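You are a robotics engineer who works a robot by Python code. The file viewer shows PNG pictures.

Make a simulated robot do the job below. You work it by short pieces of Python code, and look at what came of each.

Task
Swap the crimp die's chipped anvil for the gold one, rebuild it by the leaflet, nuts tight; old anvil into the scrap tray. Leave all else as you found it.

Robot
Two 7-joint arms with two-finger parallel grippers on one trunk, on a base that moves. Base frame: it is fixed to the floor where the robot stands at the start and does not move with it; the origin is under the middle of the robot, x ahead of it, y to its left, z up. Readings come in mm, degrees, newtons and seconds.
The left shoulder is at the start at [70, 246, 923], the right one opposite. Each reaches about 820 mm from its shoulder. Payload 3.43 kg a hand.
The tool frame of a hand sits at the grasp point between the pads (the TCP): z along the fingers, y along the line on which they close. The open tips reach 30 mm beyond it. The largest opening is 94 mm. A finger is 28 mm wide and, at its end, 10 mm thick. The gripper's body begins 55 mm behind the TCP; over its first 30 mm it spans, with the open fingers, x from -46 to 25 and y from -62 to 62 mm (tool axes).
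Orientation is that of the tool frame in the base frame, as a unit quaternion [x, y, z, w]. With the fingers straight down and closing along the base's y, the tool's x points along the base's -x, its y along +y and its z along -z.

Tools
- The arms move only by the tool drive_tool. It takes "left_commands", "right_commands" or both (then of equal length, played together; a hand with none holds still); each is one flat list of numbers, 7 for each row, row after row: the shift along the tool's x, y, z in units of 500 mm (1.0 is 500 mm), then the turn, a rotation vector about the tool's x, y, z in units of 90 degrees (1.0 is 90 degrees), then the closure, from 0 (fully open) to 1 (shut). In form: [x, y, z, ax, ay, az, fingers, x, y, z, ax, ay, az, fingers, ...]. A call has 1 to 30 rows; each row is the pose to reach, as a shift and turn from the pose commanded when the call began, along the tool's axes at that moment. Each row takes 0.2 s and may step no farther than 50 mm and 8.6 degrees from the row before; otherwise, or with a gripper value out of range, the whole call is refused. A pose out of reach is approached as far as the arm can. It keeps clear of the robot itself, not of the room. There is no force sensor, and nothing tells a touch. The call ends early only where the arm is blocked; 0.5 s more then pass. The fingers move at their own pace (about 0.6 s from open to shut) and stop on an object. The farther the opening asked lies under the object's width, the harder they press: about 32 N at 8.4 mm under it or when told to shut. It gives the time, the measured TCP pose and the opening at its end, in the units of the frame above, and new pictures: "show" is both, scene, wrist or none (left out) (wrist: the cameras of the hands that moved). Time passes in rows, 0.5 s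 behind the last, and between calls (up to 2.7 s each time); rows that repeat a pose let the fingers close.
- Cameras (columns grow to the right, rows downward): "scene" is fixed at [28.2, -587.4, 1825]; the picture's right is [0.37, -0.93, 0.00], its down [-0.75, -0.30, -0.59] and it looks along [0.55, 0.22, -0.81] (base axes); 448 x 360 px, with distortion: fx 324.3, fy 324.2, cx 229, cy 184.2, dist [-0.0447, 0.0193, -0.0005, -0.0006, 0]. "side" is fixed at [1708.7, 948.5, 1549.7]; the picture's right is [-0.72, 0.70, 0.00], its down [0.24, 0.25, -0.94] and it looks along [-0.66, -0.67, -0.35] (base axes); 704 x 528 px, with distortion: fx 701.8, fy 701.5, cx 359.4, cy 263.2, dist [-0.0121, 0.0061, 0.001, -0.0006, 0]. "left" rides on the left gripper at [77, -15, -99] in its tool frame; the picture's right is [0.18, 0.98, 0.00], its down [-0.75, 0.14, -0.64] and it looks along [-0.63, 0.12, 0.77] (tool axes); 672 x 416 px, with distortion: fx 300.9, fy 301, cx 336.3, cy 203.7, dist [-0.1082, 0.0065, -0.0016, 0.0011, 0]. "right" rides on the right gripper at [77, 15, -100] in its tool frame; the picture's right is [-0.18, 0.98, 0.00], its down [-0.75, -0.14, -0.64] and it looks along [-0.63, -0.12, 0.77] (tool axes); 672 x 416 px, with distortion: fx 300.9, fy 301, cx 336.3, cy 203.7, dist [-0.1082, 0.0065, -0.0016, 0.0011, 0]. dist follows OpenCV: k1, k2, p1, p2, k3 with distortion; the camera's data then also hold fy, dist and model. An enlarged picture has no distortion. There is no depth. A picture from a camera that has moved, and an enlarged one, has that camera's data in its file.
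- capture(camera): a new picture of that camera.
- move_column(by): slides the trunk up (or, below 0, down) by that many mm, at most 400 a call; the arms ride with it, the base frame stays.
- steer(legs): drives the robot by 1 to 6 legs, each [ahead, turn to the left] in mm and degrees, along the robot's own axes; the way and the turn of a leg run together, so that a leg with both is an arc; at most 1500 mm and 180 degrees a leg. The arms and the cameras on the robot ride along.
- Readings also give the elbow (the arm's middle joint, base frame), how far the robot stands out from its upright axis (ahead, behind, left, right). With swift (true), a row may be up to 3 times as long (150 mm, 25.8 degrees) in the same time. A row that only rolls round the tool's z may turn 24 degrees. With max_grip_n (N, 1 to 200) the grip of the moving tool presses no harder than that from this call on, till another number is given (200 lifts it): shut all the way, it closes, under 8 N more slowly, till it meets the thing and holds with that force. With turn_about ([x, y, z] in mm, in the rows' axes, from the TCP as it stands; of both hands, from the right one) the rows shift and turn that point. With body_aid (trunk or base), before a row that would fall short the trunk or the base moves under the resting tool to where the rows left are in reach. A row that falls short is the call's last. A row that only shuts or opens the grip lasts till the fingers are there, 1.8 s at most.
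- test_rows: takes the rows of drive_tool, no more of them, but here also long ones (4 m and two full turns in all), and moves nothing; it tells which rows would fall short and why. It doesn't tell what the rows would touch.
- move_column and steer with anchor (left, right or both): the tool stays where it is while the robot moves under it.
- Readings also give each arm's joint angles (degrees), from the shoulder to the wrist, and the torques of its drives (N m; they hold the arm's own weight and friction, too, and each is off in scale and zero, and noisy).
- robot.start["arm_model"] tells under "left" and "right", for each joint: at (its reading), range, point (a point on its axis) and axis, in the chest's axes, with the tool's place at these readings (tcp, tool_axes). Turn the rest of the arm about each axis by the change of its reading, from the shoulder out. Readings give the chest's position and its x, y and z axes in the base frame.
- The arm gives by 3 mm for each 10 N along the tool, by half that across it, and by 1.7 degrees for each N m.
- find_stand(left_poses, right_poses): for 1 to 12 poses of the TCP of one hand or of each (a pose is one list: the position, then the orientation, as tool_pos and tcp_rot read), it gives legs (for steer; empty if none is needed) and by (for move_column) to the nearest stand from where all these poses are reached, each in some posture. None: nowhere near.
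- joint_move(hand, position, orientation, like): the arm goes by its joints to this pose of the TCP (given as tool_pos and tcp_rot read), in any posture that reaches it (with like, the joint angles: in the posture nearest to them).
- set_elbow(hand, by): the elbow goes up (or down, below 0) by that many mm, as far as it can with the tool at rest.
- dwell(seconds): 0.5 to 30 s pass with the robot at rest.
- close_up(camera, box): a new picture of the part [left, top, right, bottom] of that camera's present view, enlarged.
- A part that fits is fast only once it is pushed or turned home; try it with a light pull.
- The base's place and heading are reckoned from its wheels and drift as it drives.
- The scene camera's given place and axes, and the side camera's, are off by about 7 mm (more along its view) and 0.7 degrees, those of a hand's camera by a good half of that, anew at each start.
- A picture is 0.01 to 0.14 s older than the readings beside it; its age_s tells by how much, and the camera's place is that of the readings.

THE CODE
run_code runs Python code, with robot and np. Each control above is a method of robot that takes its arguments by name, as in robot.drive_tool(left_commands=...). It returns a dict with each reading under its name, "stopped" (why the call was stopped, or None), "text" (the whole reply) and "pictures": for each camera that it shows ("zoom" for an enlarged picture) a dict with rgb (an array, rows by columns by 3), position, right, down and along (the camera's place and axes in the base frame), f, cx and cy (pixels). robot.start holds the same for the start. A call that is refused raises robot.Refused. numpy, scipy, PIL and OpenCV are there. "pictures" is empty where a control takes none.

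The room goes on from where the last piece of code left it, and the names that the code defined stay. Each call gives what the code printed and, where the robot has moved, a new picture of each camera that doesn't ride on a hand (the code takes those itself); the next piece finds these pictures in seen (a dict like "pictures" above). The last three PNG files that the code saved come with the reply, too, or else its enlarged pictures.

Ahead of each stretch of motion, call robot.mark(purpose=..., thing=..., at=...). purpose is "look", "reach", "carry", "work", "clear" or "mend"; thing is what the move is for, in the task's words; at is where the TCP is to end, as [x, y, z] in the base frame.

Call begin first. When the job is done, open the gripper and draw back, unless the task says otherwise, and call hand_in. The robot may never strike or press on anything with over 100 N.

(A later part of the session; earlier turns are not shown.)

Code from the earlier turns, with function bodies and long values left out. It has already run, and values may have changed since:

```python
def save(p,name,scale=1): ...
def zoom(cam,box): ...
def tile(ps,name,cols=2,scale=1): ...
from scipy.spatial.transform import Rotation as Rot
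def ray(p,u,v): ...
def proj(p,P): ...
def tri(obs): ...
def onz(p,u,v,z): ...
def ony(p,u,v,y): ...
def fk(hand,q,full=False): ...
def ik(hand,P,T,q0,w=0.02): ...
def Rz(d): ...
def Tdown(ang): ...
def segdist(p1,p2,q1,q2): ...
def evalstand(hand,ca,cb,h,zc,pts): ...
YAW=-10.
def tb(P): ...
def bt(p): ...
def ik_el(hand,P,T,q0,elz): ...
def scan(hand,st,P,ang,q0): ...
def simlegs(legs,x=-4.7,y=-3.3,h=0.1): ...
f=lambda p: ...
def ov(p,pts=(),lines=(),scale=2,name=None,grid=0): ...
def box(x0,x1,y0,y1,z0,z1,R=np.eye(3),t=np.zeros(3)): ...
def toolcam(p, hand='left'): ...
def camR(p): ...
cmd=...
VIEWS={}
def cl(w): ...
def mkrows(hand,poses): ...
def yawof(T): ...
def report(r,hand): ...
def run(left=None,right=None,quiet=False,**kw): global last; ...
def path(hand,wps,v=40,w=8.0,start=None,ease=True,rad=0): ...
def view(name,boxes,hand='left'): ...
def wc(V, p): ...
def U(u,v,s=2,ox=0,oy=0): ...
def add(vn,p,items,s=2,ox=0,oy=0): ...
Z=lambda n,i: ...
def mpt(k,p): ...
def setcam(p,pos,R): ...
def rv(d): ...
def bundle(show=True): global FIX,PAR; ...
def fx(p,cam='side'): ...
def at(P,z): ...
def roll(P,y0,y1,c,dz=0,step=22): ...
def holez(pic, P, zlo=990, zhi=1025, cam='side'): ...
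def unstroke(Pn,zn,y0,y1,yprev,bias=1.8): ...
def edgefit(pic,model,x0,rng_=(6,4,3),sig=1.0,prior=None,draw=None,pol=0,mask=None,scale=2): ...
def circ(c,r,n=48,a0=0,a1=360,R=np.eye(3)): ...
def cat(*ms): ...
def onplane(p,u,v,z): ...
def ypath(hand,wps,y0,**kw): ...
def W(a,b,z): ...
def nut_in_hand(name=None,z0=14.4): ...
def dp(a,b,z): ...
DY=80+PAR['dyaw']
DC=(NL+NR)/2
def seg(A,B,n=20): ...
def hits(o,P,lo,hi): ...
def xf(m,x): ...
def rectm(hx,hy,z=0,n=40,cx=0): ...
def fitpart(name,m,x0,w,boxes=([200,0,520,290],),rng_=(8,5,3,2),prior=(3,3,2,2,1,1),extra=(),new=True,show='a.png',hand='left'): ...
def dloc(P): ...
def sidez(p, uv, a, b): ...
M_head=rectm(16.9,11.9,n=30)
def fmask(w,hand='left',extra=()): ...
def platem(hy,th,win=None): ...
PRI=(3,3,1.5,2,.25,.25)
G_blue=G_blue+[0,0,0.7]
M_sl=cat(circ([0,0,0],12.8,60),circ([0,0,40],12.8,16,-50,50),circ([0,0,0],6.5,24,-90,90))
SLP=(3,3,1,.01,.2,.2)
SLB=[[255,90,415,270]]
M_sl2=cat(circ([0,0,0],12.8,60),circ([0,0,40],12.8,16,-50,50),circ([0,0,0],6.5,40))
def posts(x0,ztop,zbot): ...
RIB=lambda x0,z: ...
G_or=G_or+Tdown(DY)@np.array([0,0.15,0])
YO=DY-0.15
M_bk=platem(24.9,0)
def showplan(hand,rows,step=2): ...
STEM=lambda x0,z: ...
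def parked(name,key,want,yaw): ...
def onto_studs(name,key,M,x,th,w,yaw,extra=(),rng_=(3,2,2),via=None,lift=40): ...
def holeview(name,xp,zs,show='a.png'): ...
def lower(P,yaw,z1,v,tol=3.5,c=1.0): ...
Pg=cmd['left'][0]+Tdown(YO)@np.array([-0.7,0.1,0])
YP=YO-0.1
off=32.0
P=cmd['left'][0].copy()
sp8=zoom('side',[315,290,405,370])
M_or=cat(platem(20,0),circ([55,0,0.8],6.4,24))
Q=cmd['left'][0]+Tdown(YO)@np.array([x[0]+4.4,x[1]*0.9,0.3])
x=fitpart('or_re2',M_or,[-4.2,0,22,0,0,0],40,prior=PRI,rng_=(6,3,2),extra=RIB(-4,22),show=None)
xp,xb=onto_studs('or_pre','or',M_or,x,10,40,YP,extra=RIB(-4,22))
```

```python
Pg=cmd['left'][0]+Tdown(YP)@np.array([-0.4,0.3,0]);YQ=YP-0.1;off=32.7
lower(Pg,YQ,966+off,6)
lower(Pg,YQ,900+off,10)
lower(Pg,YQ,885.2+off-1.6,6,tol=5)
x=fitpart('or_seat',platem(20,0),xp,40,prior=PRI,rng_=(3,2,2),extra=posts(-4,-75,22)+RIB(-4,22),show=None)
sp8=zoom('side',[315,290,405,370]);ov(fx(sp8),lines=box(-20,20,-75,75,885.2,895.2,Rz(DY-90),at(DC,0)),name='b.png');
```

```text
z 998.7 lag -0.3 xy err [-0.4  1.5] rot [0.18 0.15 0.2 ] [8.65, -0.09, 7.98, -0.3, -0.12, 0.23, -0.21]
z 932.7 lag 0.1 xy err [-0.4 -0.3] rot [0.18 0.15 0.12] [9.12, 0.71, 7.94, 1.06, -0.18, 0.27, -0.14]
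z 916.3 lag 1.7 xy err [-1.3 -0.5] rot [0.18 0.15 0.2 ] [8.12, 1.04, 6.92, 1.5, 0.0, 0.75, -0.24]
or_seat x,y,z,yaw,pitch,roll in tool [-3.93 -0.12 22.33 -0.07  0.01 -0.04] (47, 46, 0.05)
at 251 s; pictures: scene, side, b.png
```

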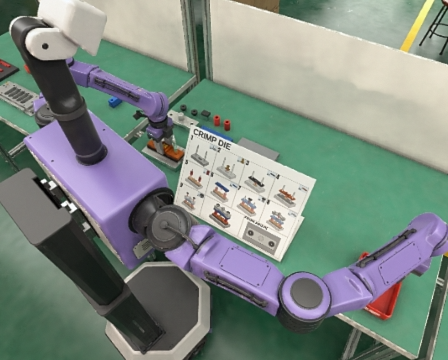

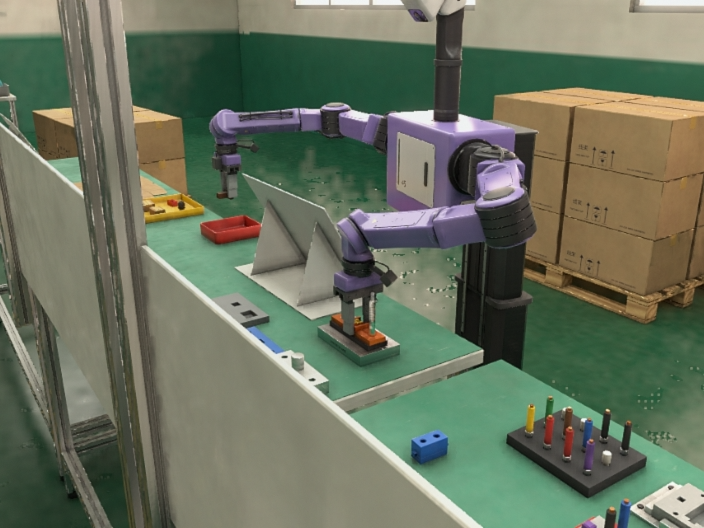

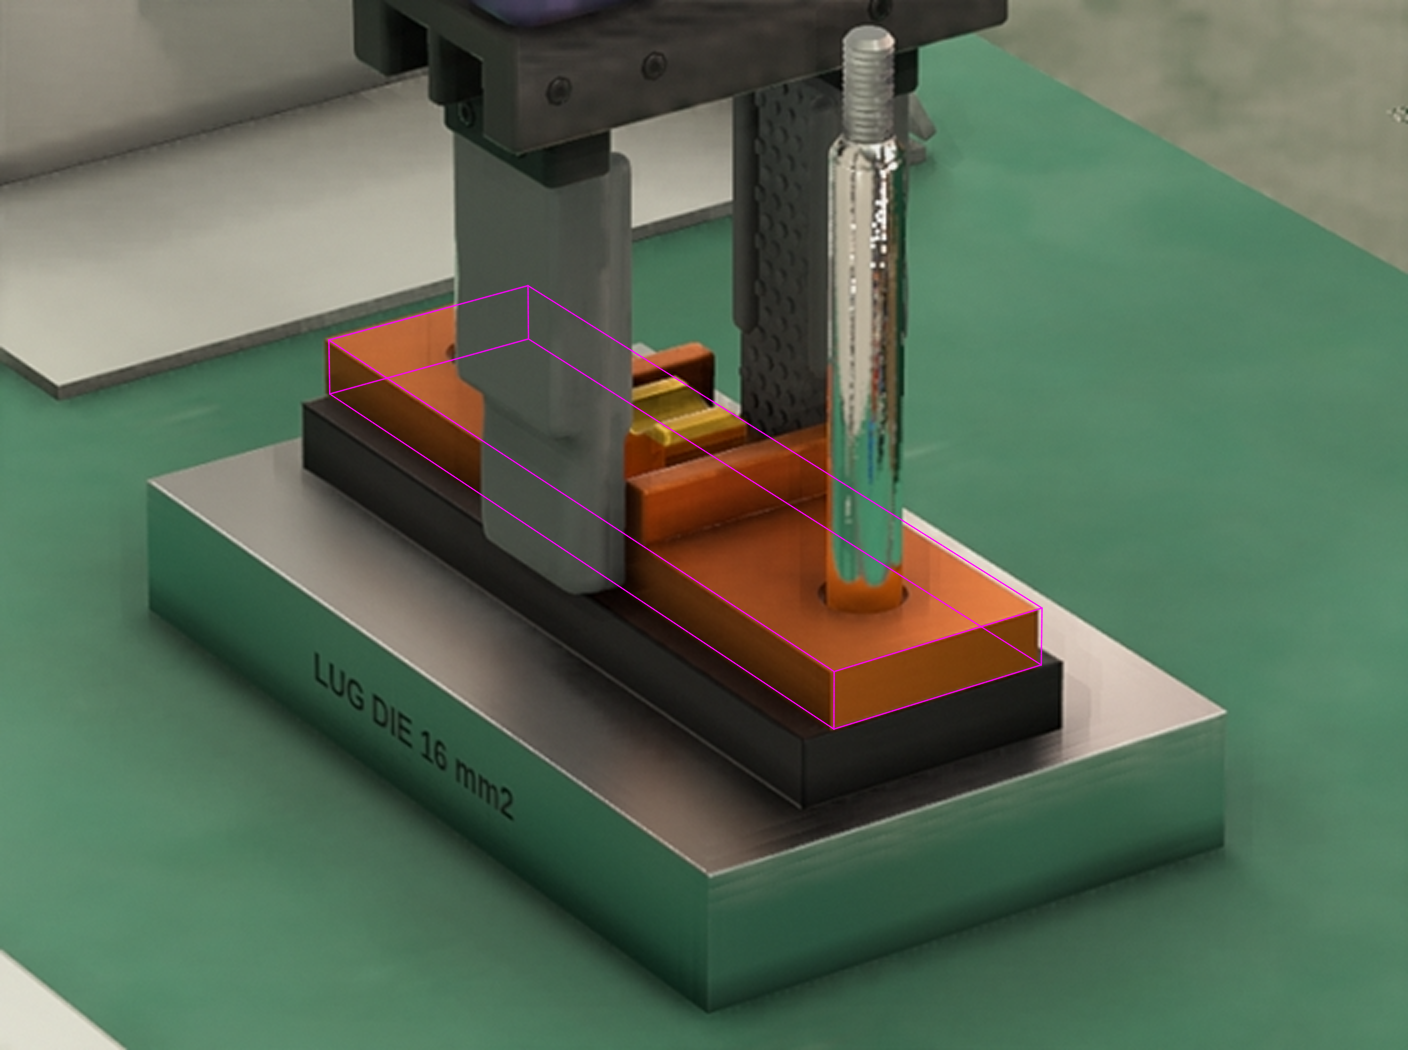

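```python
P=cmd['left'][0].copy()
robot.mark(purpose='clear',thing="crimp die's orange plate",at=list(at(P,975)))
run([(P+[0,0,1.3],Tdown(YQ),1.0),(P+[0,0,1.3],Tdown(YQ),cl(54))],quiet=True)
def pick_sleeve(key,P,y0,first):
    Q=parked(key+'_park',key,(0,0,12),DY)
    robot.mark(purpose='reach',thing="crimp die's red sleeve",at=list(Q))
    run(ypath('left',first+[(Q+[0,0,52],DY,cl(42)),(Q+[0,0,14],DY,cl(42),20),(Q,DY,cl(42),8)],y0,rad=0.6))
    x=fitpart(key+'_re',M_sl2,[0,0,12,0,0,0],42,boxes=SLB,prior=SLP,rng_=(14,8,4,2),show='b.png')
    assert abs(x[0])<3 and abs(x[1])<3
    Q=cmd['left'][0]+Tdown(DY)@np.array([x[0]*.8,x[1]*.9,0])
    run([(Q,Tdown(DY),cl(42)),(Q,Tdown(DY),1.0)],quiet=True)
    return fitpart(key+'_re2',M_sl2,[0,0,x[2],0,0,0],25,boxes=SLB,prior=SLP,show=None)
def sleeve_over(key,x,b):
    P=cmd['left'][0].copy();zt=991.7+4+x[2]+40;G=dp(0,b-x[0]-0.3,zt)
    robot.mark(purpose='carry',thing="crimp die's red sleeve",at=list(at(G,947)))
    run(ypath('left',[(P+[0,0,12],DY,1,8),(P+[0,0,60],DY,1,25),(dp(60,b-0.2*(b+100),zt+8),DY,1),(G+[0,0,7],DY,1,28),(G,DY,1,6)],DY,rad=0.55))
    xs=fitpart(key+'_pre',M_sl2,x,25,boxes=[SLB[0],[200,0,520,290]],prior=SLP,show=None)
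    V=VIEWS[key+'_pre'];V['z']=V['z'][::-1]
    m=cat(rectm(75,20),xf(rectm(85,49.9),np.array([0,0,22,0,0,0])))
    xo=fitpart(key+'_pre',m,[x[0]-b,0,zt-895.2,0,0,0],25,prior=(3,3,1,1,.15,.15),new=False,rng_=(6,3,2),extra=[((-14,-14,10),(14,14,54))]+posts(x[0]-b,55,zt-896)+RIB(x[0]-b,zt-895.2)+[((x[0]-b-75,-25,zt-894),(x[0]-b+75,25,zt-874))])
    post=xo[:2]+(rv([0,0,xo[3]])@np.array([b,0,0]))[:2];print('post - sleeve',post-xs[:2]);return xs,post-xs[:2]
x=pick_sleeve('slR',P,YQ,[(P+[0,0,12],YQ,cl(54),12),(at(P,975),DY,cl(52),22),(dp(72,-8,975),DY,cl(46))])
xs,d=sleeve_over('slR',x,-55)
```

```text
left t 255.1 cmd(tb) [ 261.8 -126.2  902.3] yaw 79.8 err [-3.2  0.1  1.9] rot err [ 0.15 -0.18 -0.07] w 42.5
   q [83.6, 16.9, 79.2, 50.5, -59.9, -91.0, -17.7] tau [18.55, 1.68, 6.56, -0.59, -0.15, 0.2, -0.16] elbow [  13.   89. 1172.] chest z 1206.9  
slR_re x,y,z,yaw,pitch,roll in tool [ 1.01  0.25 13.69  0.   -0.32  0.1 ] (116, 115, 0.23)
slR_re2 x,y,z,yaw,pitch,roll in tool [ 0.48 -0.04 13.4   0.   -0.23  0.17] (95, 95, 0.24)
left t 259.3 cmd(tb) [   7.1  -55.8 1049.1] yaw 79.8 err [-1.2  0.7  1.1] rot err [ 0.15 -0.18 -0.07] w 24.6
   q [108.1, 56.5, 77.6, 129.8, -48.3, -103.8, 26.1] tau [9.9, 0.14, 7.89, -1.43, -0.11, 0.2, -0.15] elbow [ -61.  273. 1258.] chest z 1207.1  
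slR_pre x,y,z,yaw,pitch,roll in tool [ 0.38 -0.01 13.48  0.   -0.31  0.22] (95, 95, 0.25)
slR_pre x,y,z,yaw,pitch,roll in tool [ 55.97  -2.13 154.12   0.01   0.08  -0.06] (116, 112, 0.24)
post - sleeve [ 0.59 -2.13]
at 259 s; pictures: scene, side, b.png, a.png
```

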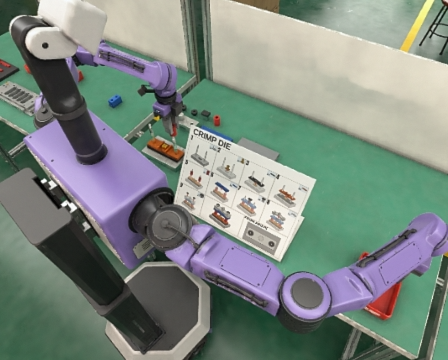

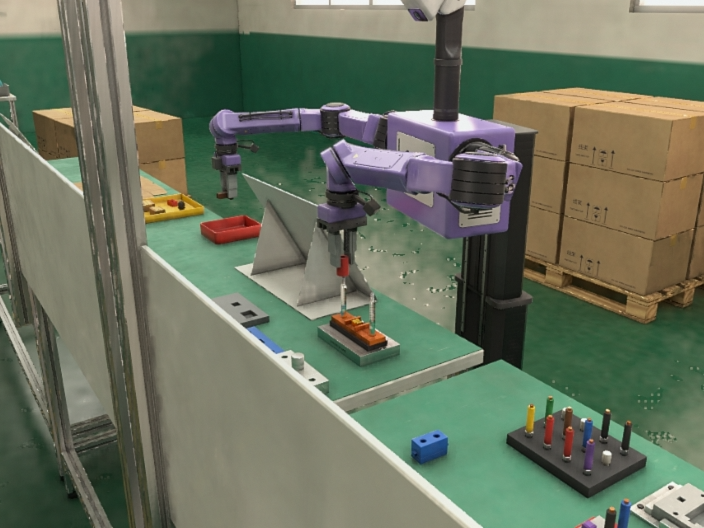

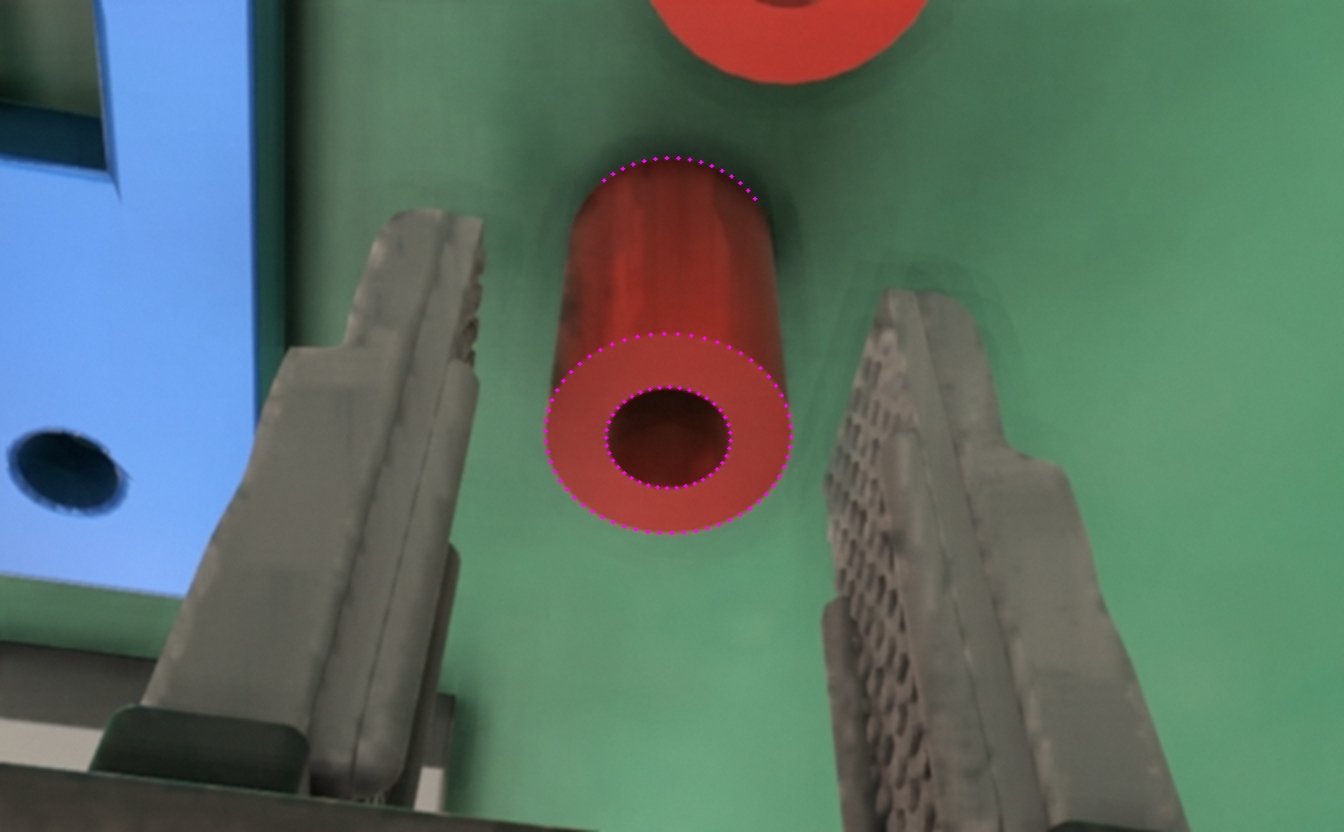

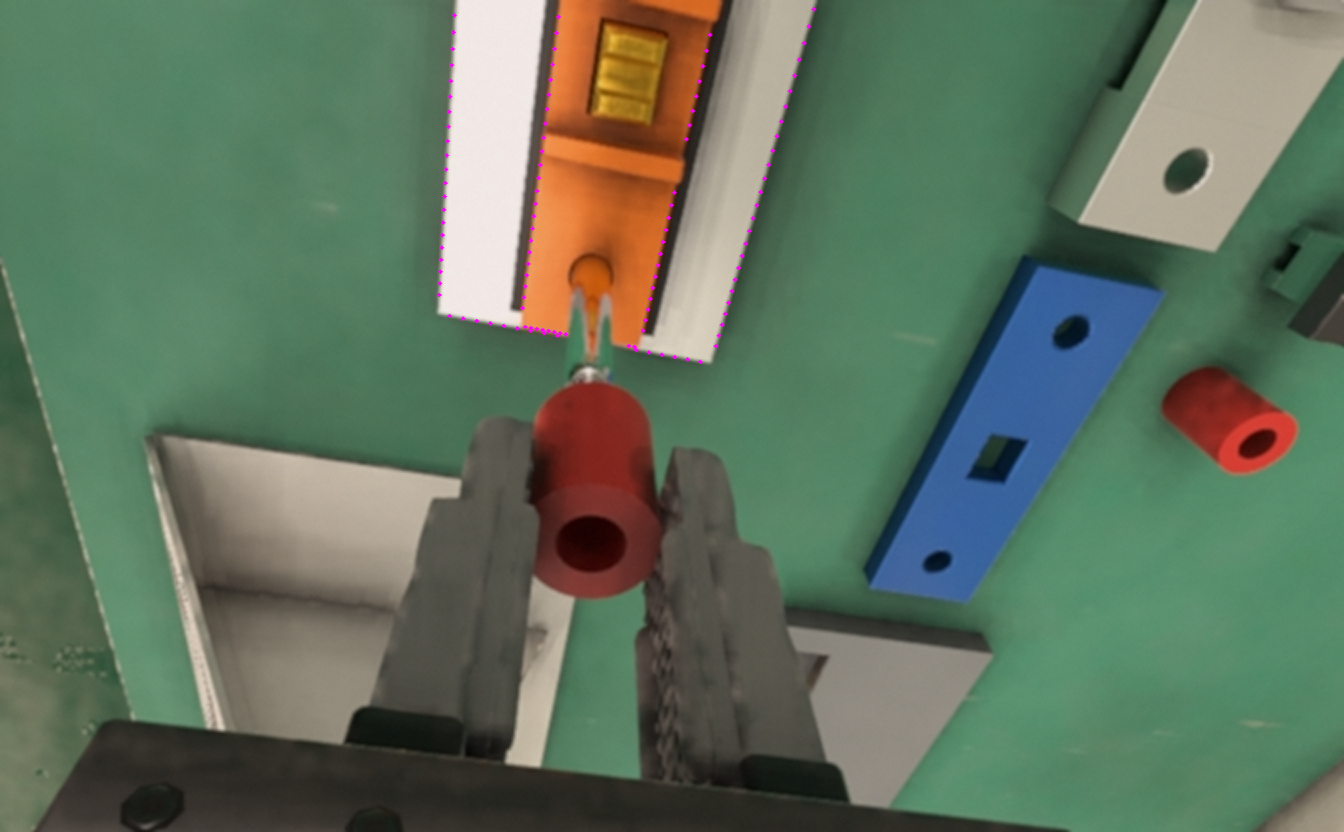

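```python
def sleeve_down(xs,d):
    Pg=cmd['left'][0]+Tdown(DY)@np.array([d[0]*.85,d[1]*.85,0]);off=xs[2]+40
    run([(Pg,Tdown(DY),1.0)]+[(Pg-[0,0,k*6.],Tdown(DY),1.0) for k in range(1,5)],quiet=True) if False else None
    z0=Pg[2];z1=966+off;n=int(np.ceil((z0-z1)/6))
    r=run([(Pg,Tdown(DY),1.0)]+[(at(Pg,z0+(z1-z0)*k/n),Tdown(DY),1.0) for k in range(1,n+1)],quiet=True)
    e=r['left_tool_pos'][2]-z1;print('lag',e);assert e<3.5
    lower(Pg,DY,895.2+off-1.2,10,tol=5)
    return fitpart('tmp',M_sl,xs,25,boxes=SLB,prior=SLP,extra=[((-6.,-6.,-46),(6.,6.,11))],show=None)
x=sleeve_down(xs,d)
assert abs(x[2]-xs[2])<2
P=cmd['left'][0].copy()
robot.mark(purpose='clear',thing="crimp die's red sleeve",at=list(at(P,1032)))
run([(P,Tdown(DY),cl(42))],quiet=True)
x=pick_sleeve('slL',P,DY,[(at(P,1034),DY,cl(42),26),(dp(70,-60,1034),DY,cl(42))])
xs,d=sleeve_over('slL',x,55)
```

```text
lag 0.8201942568063032
z 947.5 lag 0.1 xy err [0.9 1. ] rot [ 0.13 -0.34 -0.15] [8.61, 0.54, 6.13, 1.29, 0.45, 0.5, -0.18]
tmp x,y,z,yaw,pitch,roll in tool [ 0.62 -0.02 13.09  0.   -0.18  0.21] (54, 47, 0.27)
left t 267.3 cmd(tb) [262.5 -73.8 901.3] yaw 79.8 err [-1.4  0.1  1.3] rot err [ 0.29 -0.35 -0.15] w 41.7
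   q [83.6, 25.9, 79.5, 58.0, -61.6, -90.1, -19.5] tau [17.89, 1.88, 7.41, -0.61, -0.1, 0.15, -0.21] elbow [   4.  131. 1173.] chest z 1209.8  
slL_re x,y,z,yaw,pitch,roll in tool [ 0.53 -0.12 12.52  0.   -0.4   0.16] (115, 114, 0.25)
slL_re2 x,y,z,yaw,pitch,roll in tool [ 0.23 -0.03 12.29  0.   -0.31  0.21] (93, 91, 0.25)
left t 271.1 cmd(tb) [   7.5   54.4 1048. ] yaw 79.8 err [-1.3  0.6  0.8] rot err [ 0.23 -0.1  -0.23] w 24.9
   q [110.8, 81.5, 75.2, 136.8, -47.2, -112.1, 13.1] tau [7.13, -1.04, 7.44, -0.74, -0.13, 0.2, -0.2] elbow [-152.  350. 1227.] chest z 1206.5  
slL_pre x,y,z,yaw,pitch,roll in tool [ 0.3  -0.04 12.18 -0.   -0.33  0.18] (89, 89, 0.27)
slL_pre x,y,z,yaw,pitch,roll in tool [-55.05   0.04 153.08  -0.13   0.6   -0.26] (119, 119, 0.13)
post - sleeve [-0.35 -0.04]
at 271 s; pictures: scene, side, b.png, a.png
```

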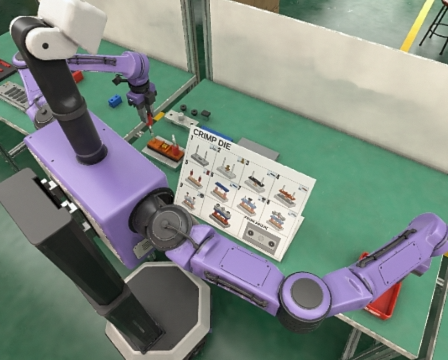

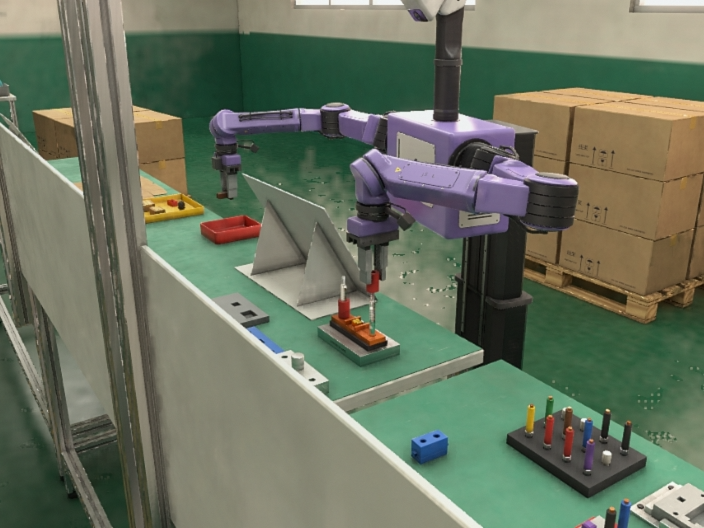

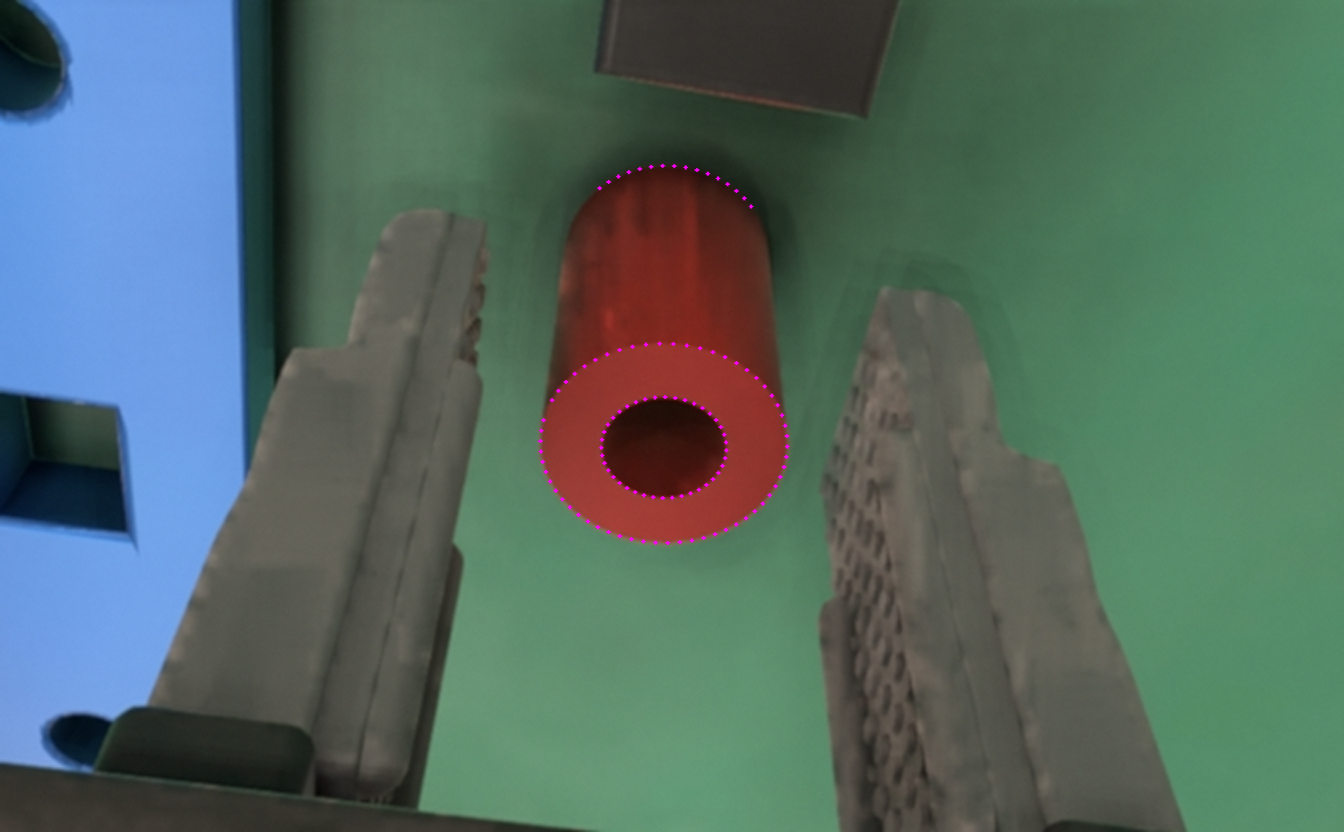

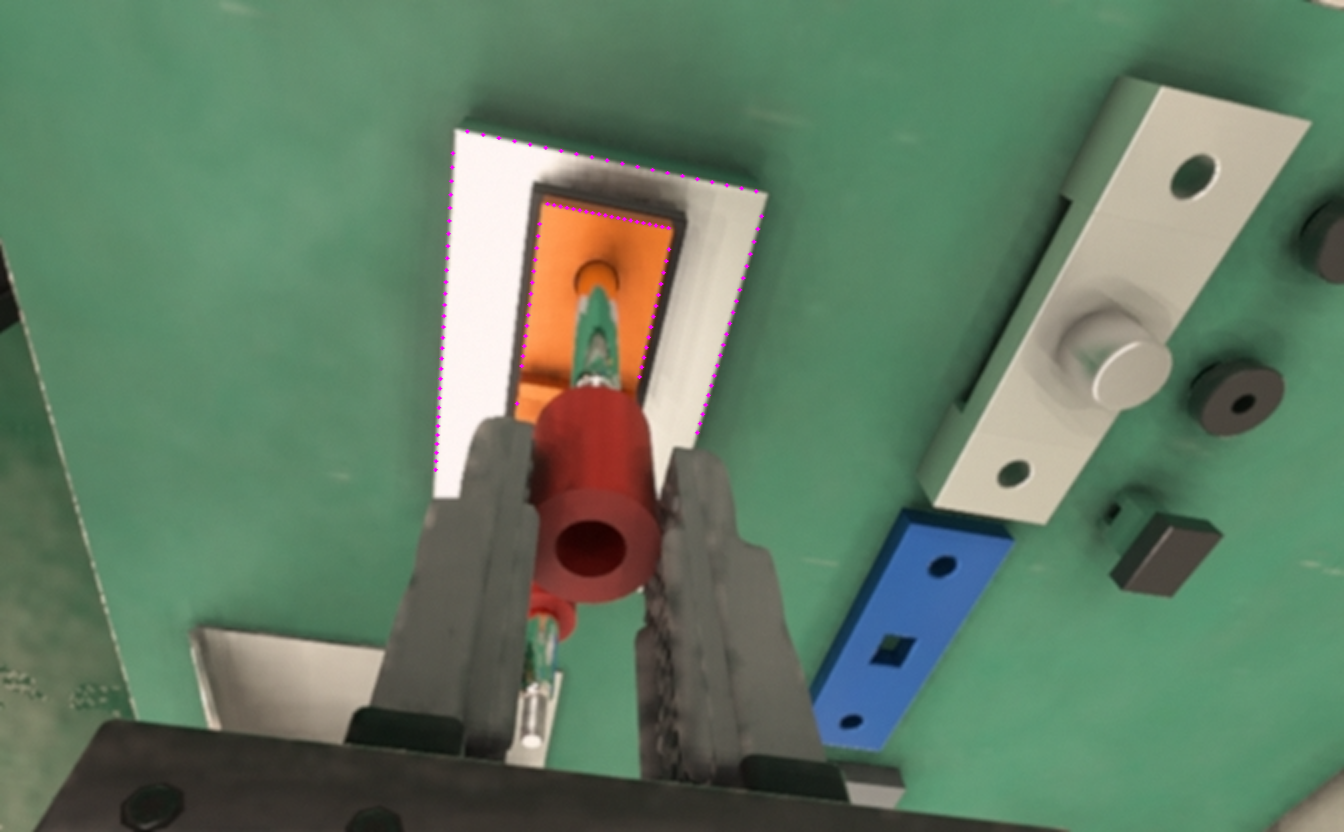

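```python
x=sleeve_down(xs,d+[0,0.3])
assert abs(x[2]-xs[2])<2
P=cmd['left'][0].copy()
robot.mark(purpose='clear',thing="crimp die's red sleeve",at=list(at(P,1032)))
run([(P,Tdown(DY),cl(42))],quiet=True)
Q=parked('blue_park','blue',(-0.3,0,17.6),DY)
robot.mark(purpose='reach',thing="crimp die's blue plate",at=list(Q))
run(ypath('left',[(at(P,1034),DY,cl(42),26),(dp(65,15,1034),DY,cl(50)),(Q+[0,0,55],DY,cl(63)),(Q+[0,0,14],DY,cl(63),20),(Q,DY,cl(63),8)],DY,rad=0.6))
M_blue=cat(platem(24.9,14,(10.7,8.7)),circ([55,0,0.8],6.4,24))
x=fitpart('blue_re',M_blue,[-.3,0,17.6,0,0,0],63,prior=PRI,rng_=(6,3,2))
sp8=zoom('side',[315,270,405,370]);save(sp8,'b.png',1.6)
```

```text
lag -0.07925295761833695
z 946.2 lag 1.3 xy err [1.  0.3] rot [ 0.15 -0.18 -0.15] [5.65, -0.34, 6.15, 0.68, 0.03, 0.45, -0.22]
tmp x,y,z,yaw,pitch,roll in tool [-0.42  0.17 12.96 -0.   -1.78  0.17] (51, 44, 0.41)
left t 279.3 cmd(tb) [ 188.2 -109.9  879.2] yaw 79.8 err [-2.1 -1.   1.8] rot err [ 0.07 -0.09 -0.15] w 62.8
   q [83.2, 30.0, 76.7, 77.2, -67.2, -86.1, -5.1] tau [15.49, 2.08, 7.95, -0.3, -0.1, 0.09, -0.17] elbow [   1.  151. 1171.] chest z 1209.8  
blue_re x,y,z,yaw,pitch,roll in tool [ 0.04  0.01 17.77  0.06  0.01 -0.01] (125, 120, 0.24)
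at 279 s; pictures: scene, side, a.png, b.png
```

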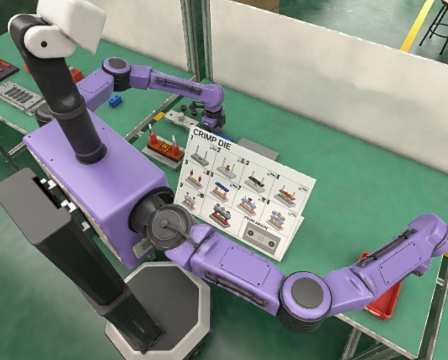

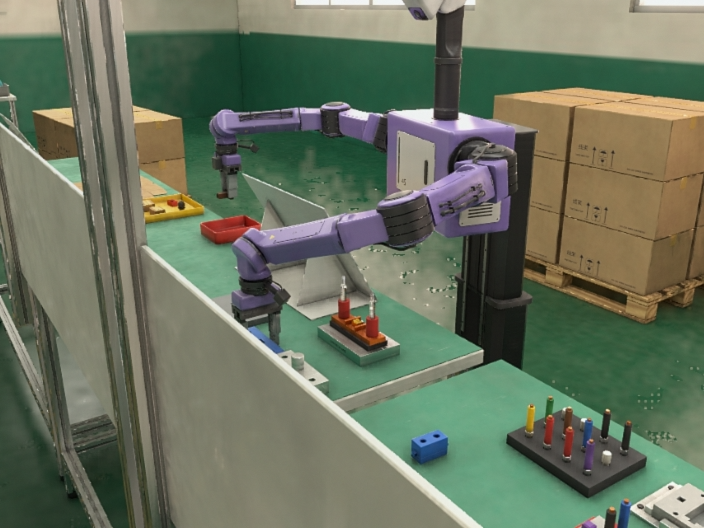

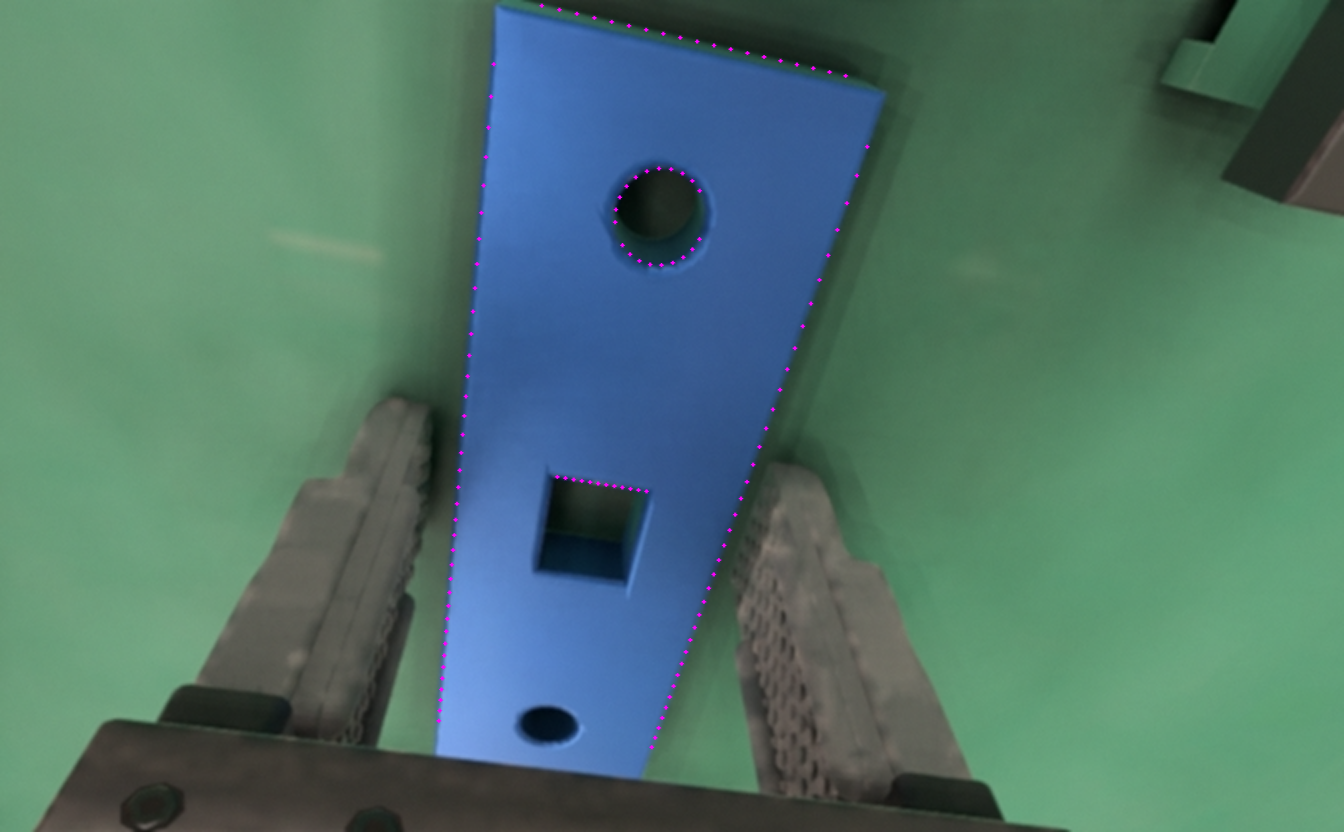

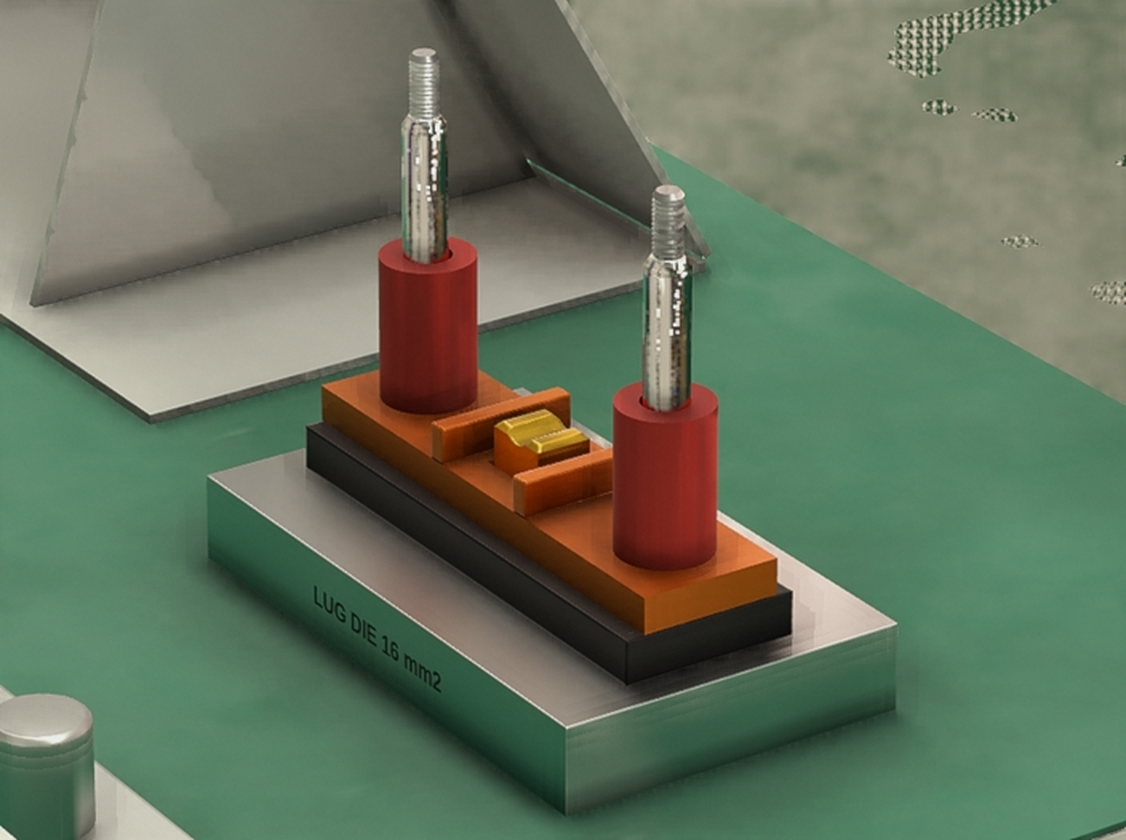

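```python
Q=cmd['left'][0].copy()
run([(Q,Tdown(DY),1.0)],quiet=True)
x=fitpart('blue_re2',M_blue,x,50,prior=PRI,rng_=(4,3,2),show=None)
robot.mark(purpose='carry',thing="crimp die's blue plate",at=list(G_blue))
xp,xb=onto_studs('blue_pre','blue',M_blue,x,14,50,YO,lift=50)
d=holeview('blue_pre',xp,cmd['left'][0][2]-991.7+1.3,show='b.png')
```

```text
blue_re2 x,y,z,yaw,pitch,roll in tool [-0.01  0.14 18.05  0.1   0.02 -0.02] (105, 99, 0.25)
left t 283.4 cmd(tb) [   7.3   -0.3 1027.8] yaw 79.6 err [-2.4  1.5 -0.4] rot err [ 0.07 -0.09 -0.  ] w 50.0
   q [107.3, 69.3, 74.6, 134.8, -52.3, -104.5, 18.9] tau [10.04, -0.07, 8.28, -0.75, -0.06, 0.06, -0.16] elbow [ -99.  320. 1237.] chest z 1205.8  
blue_pre x,y,z,yaw,pitch,roll in tool [-0.    0.06 17.8  -0.08  0.22 -0.09] (102, 94, 0.25)
blue_pre x,y,z,yaw,pitch,roll in tool [ -0.01   0.74 155.06   0.1   -0.01   0.  ] (32, 32, 0.01)
offset base-plate [-0.01  0.68  0.17]
hole [55.16 -0.02  6.42] (48, 44, 0.37) stud [54.87  0.74  3.92] (32, 32, 0.22) offset [-0.29  0.76]
at 283 s; pictures: scene, side, a.png, b.png
```

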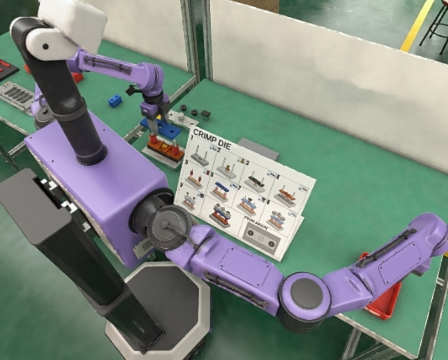

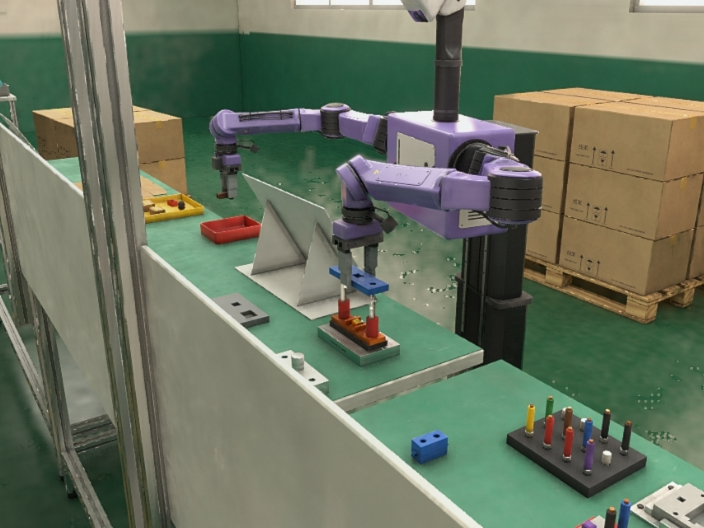

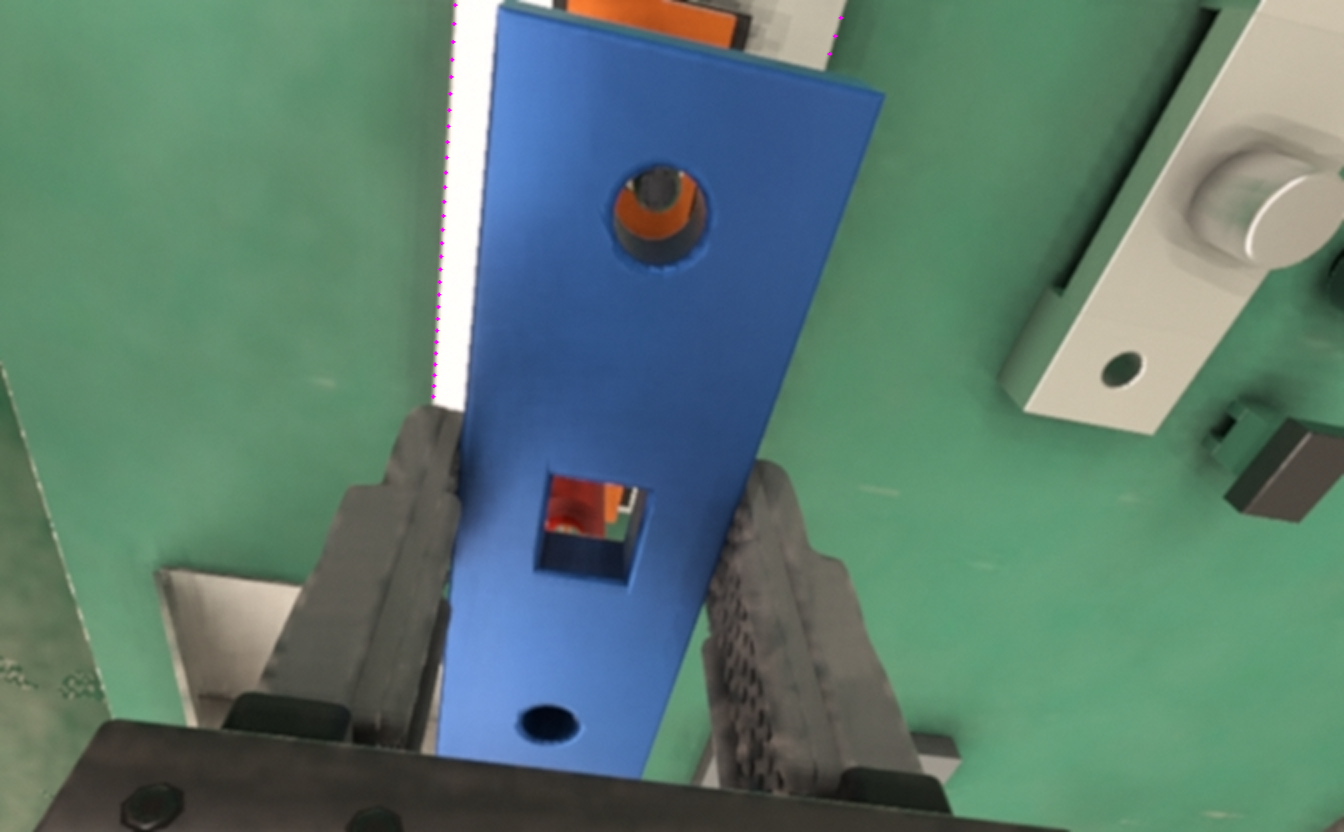

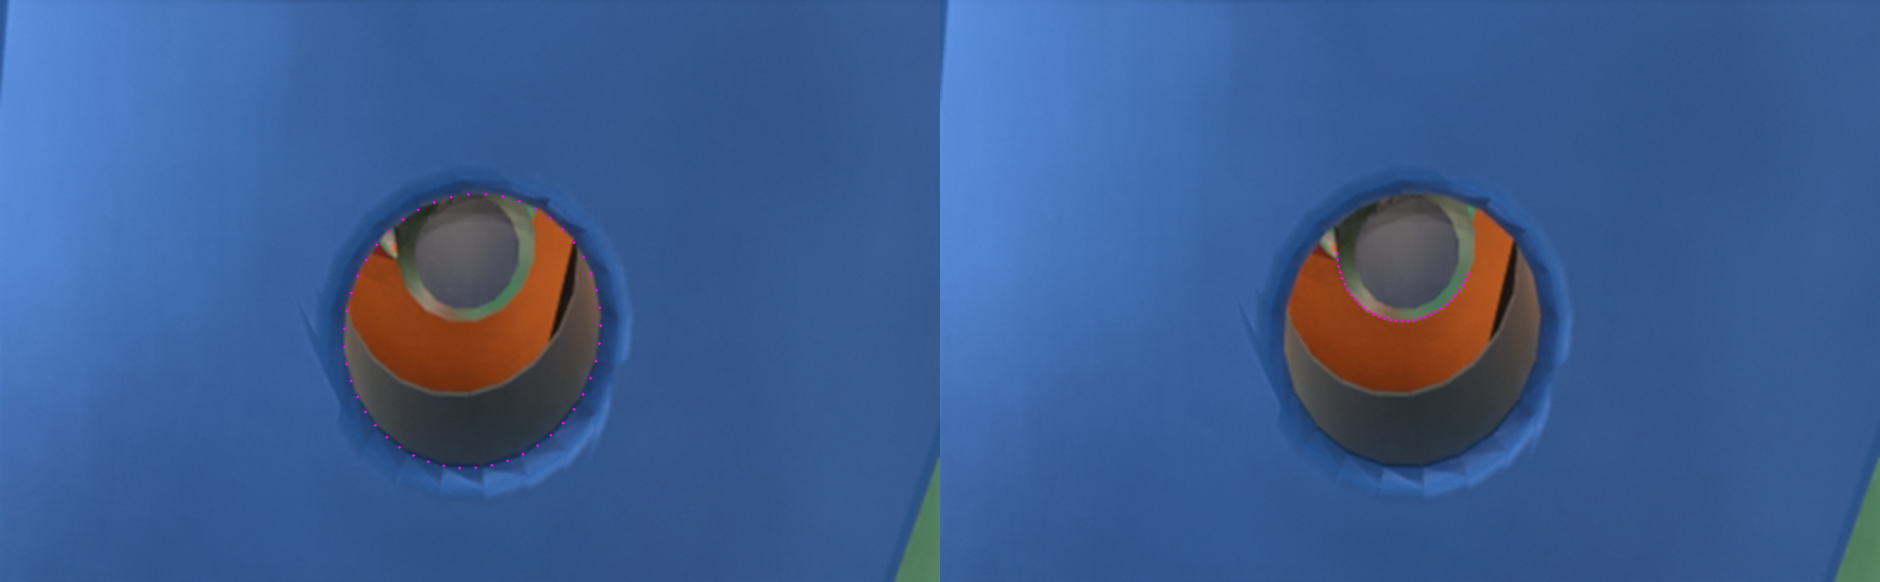

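```python
Pg=cmd['left'][0]+Tdown(YO)@np.array([-0.2,0.55,0]);off=31.9
lower(Pg,YP,966+off,6)
lower(Pg,YP,935.1+off-1.5,8,tol=5)
x=fitpart('blue_seat',platem(24.9,14,(10.7,8.7)),xp,50,prior=PRI,rng_=(3,2,2),extra=posts(0,-26,18),show=None)
sp8=zoom('side',[315,270,405,370]);ov(fx(sp8),lines=box(-25,25,-75,75,935.1,949.1,Rz(DY-90),at(DC,0)),name='b.png');
P=cmd['left'][0].copy()
robot.mark(purpose='clear',thing="crimp die's blue plate",at=list(at(P,1005)))
run([(P+[0,0,1],Tdown(YP),1.0),(P+[0,0,1],Tdown(YP),cl(64))],quiet=True)
Q=parked('punch_park','punch',(0,0,20),DY)
robot.mark(purpose='reach',thing="crimp die's punch",at=list(Q))
run(ypath('left',[(at(P,1003),DY,cl(64),15),(dp(75,-4,1003),DY,cl(50)),(Q+[0,0,36],DY,cl(40)),(Q+[0,0,12],DY,cl(40),16),(Q,DY,cl(40),6)],YP,rad=0.6))
x=fitpart('punch_re',M_head,[0,0,20,0,0,0],40,boxes=[[255,60,415,240]],prior=(3,3,2,2,.5,.5),rng_=(14,8,4,2))
```

```text
z 997.9 lag -1.5 xy err [-1.2 -0.2] rot [ 0.07 -0.09  0.1 ] [9.19, -0.27, 8.09, 0.08, -0.12, 0.22, -0.18]
z 965.5 lag 0.5 xy err [-0.8 -0.5] rot [-0.01 -0.16  0.1 ] [8.97, -0.25, 7.5, -0.01, 0.0, 0.13, -0.2]
blue_seat x,y,z,yaw,pitch,roll in tool [ 0.07  0.04 17.75 -0.1   0.25 -0.16] (83, 80, 0.22)
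left t 290.5 cmd(tb) [261.7 -17.9 910.6] yaw 79.8 err [-0.6  1.3 -0. ] rot err [ 0.31 -0.19 -0.32] w 39.3
   q [85.1, 35.0, 78.9, 64.7, -61.3, -90.3, -22.0] tau [17.28, 1.94, 8.02, -0.44, -0.12, 0.16, -0.17] elbow [  -4.  176. 1184.] chest z 1209.4  
punch_re x,y,z,yaw,pitch,roll in tool [ 0.16  0.1  19.48 -0.47  0.3   0.75] (90, 90, 0.08)
at 291 s; pictures: scene, side, b.png, a.png
```

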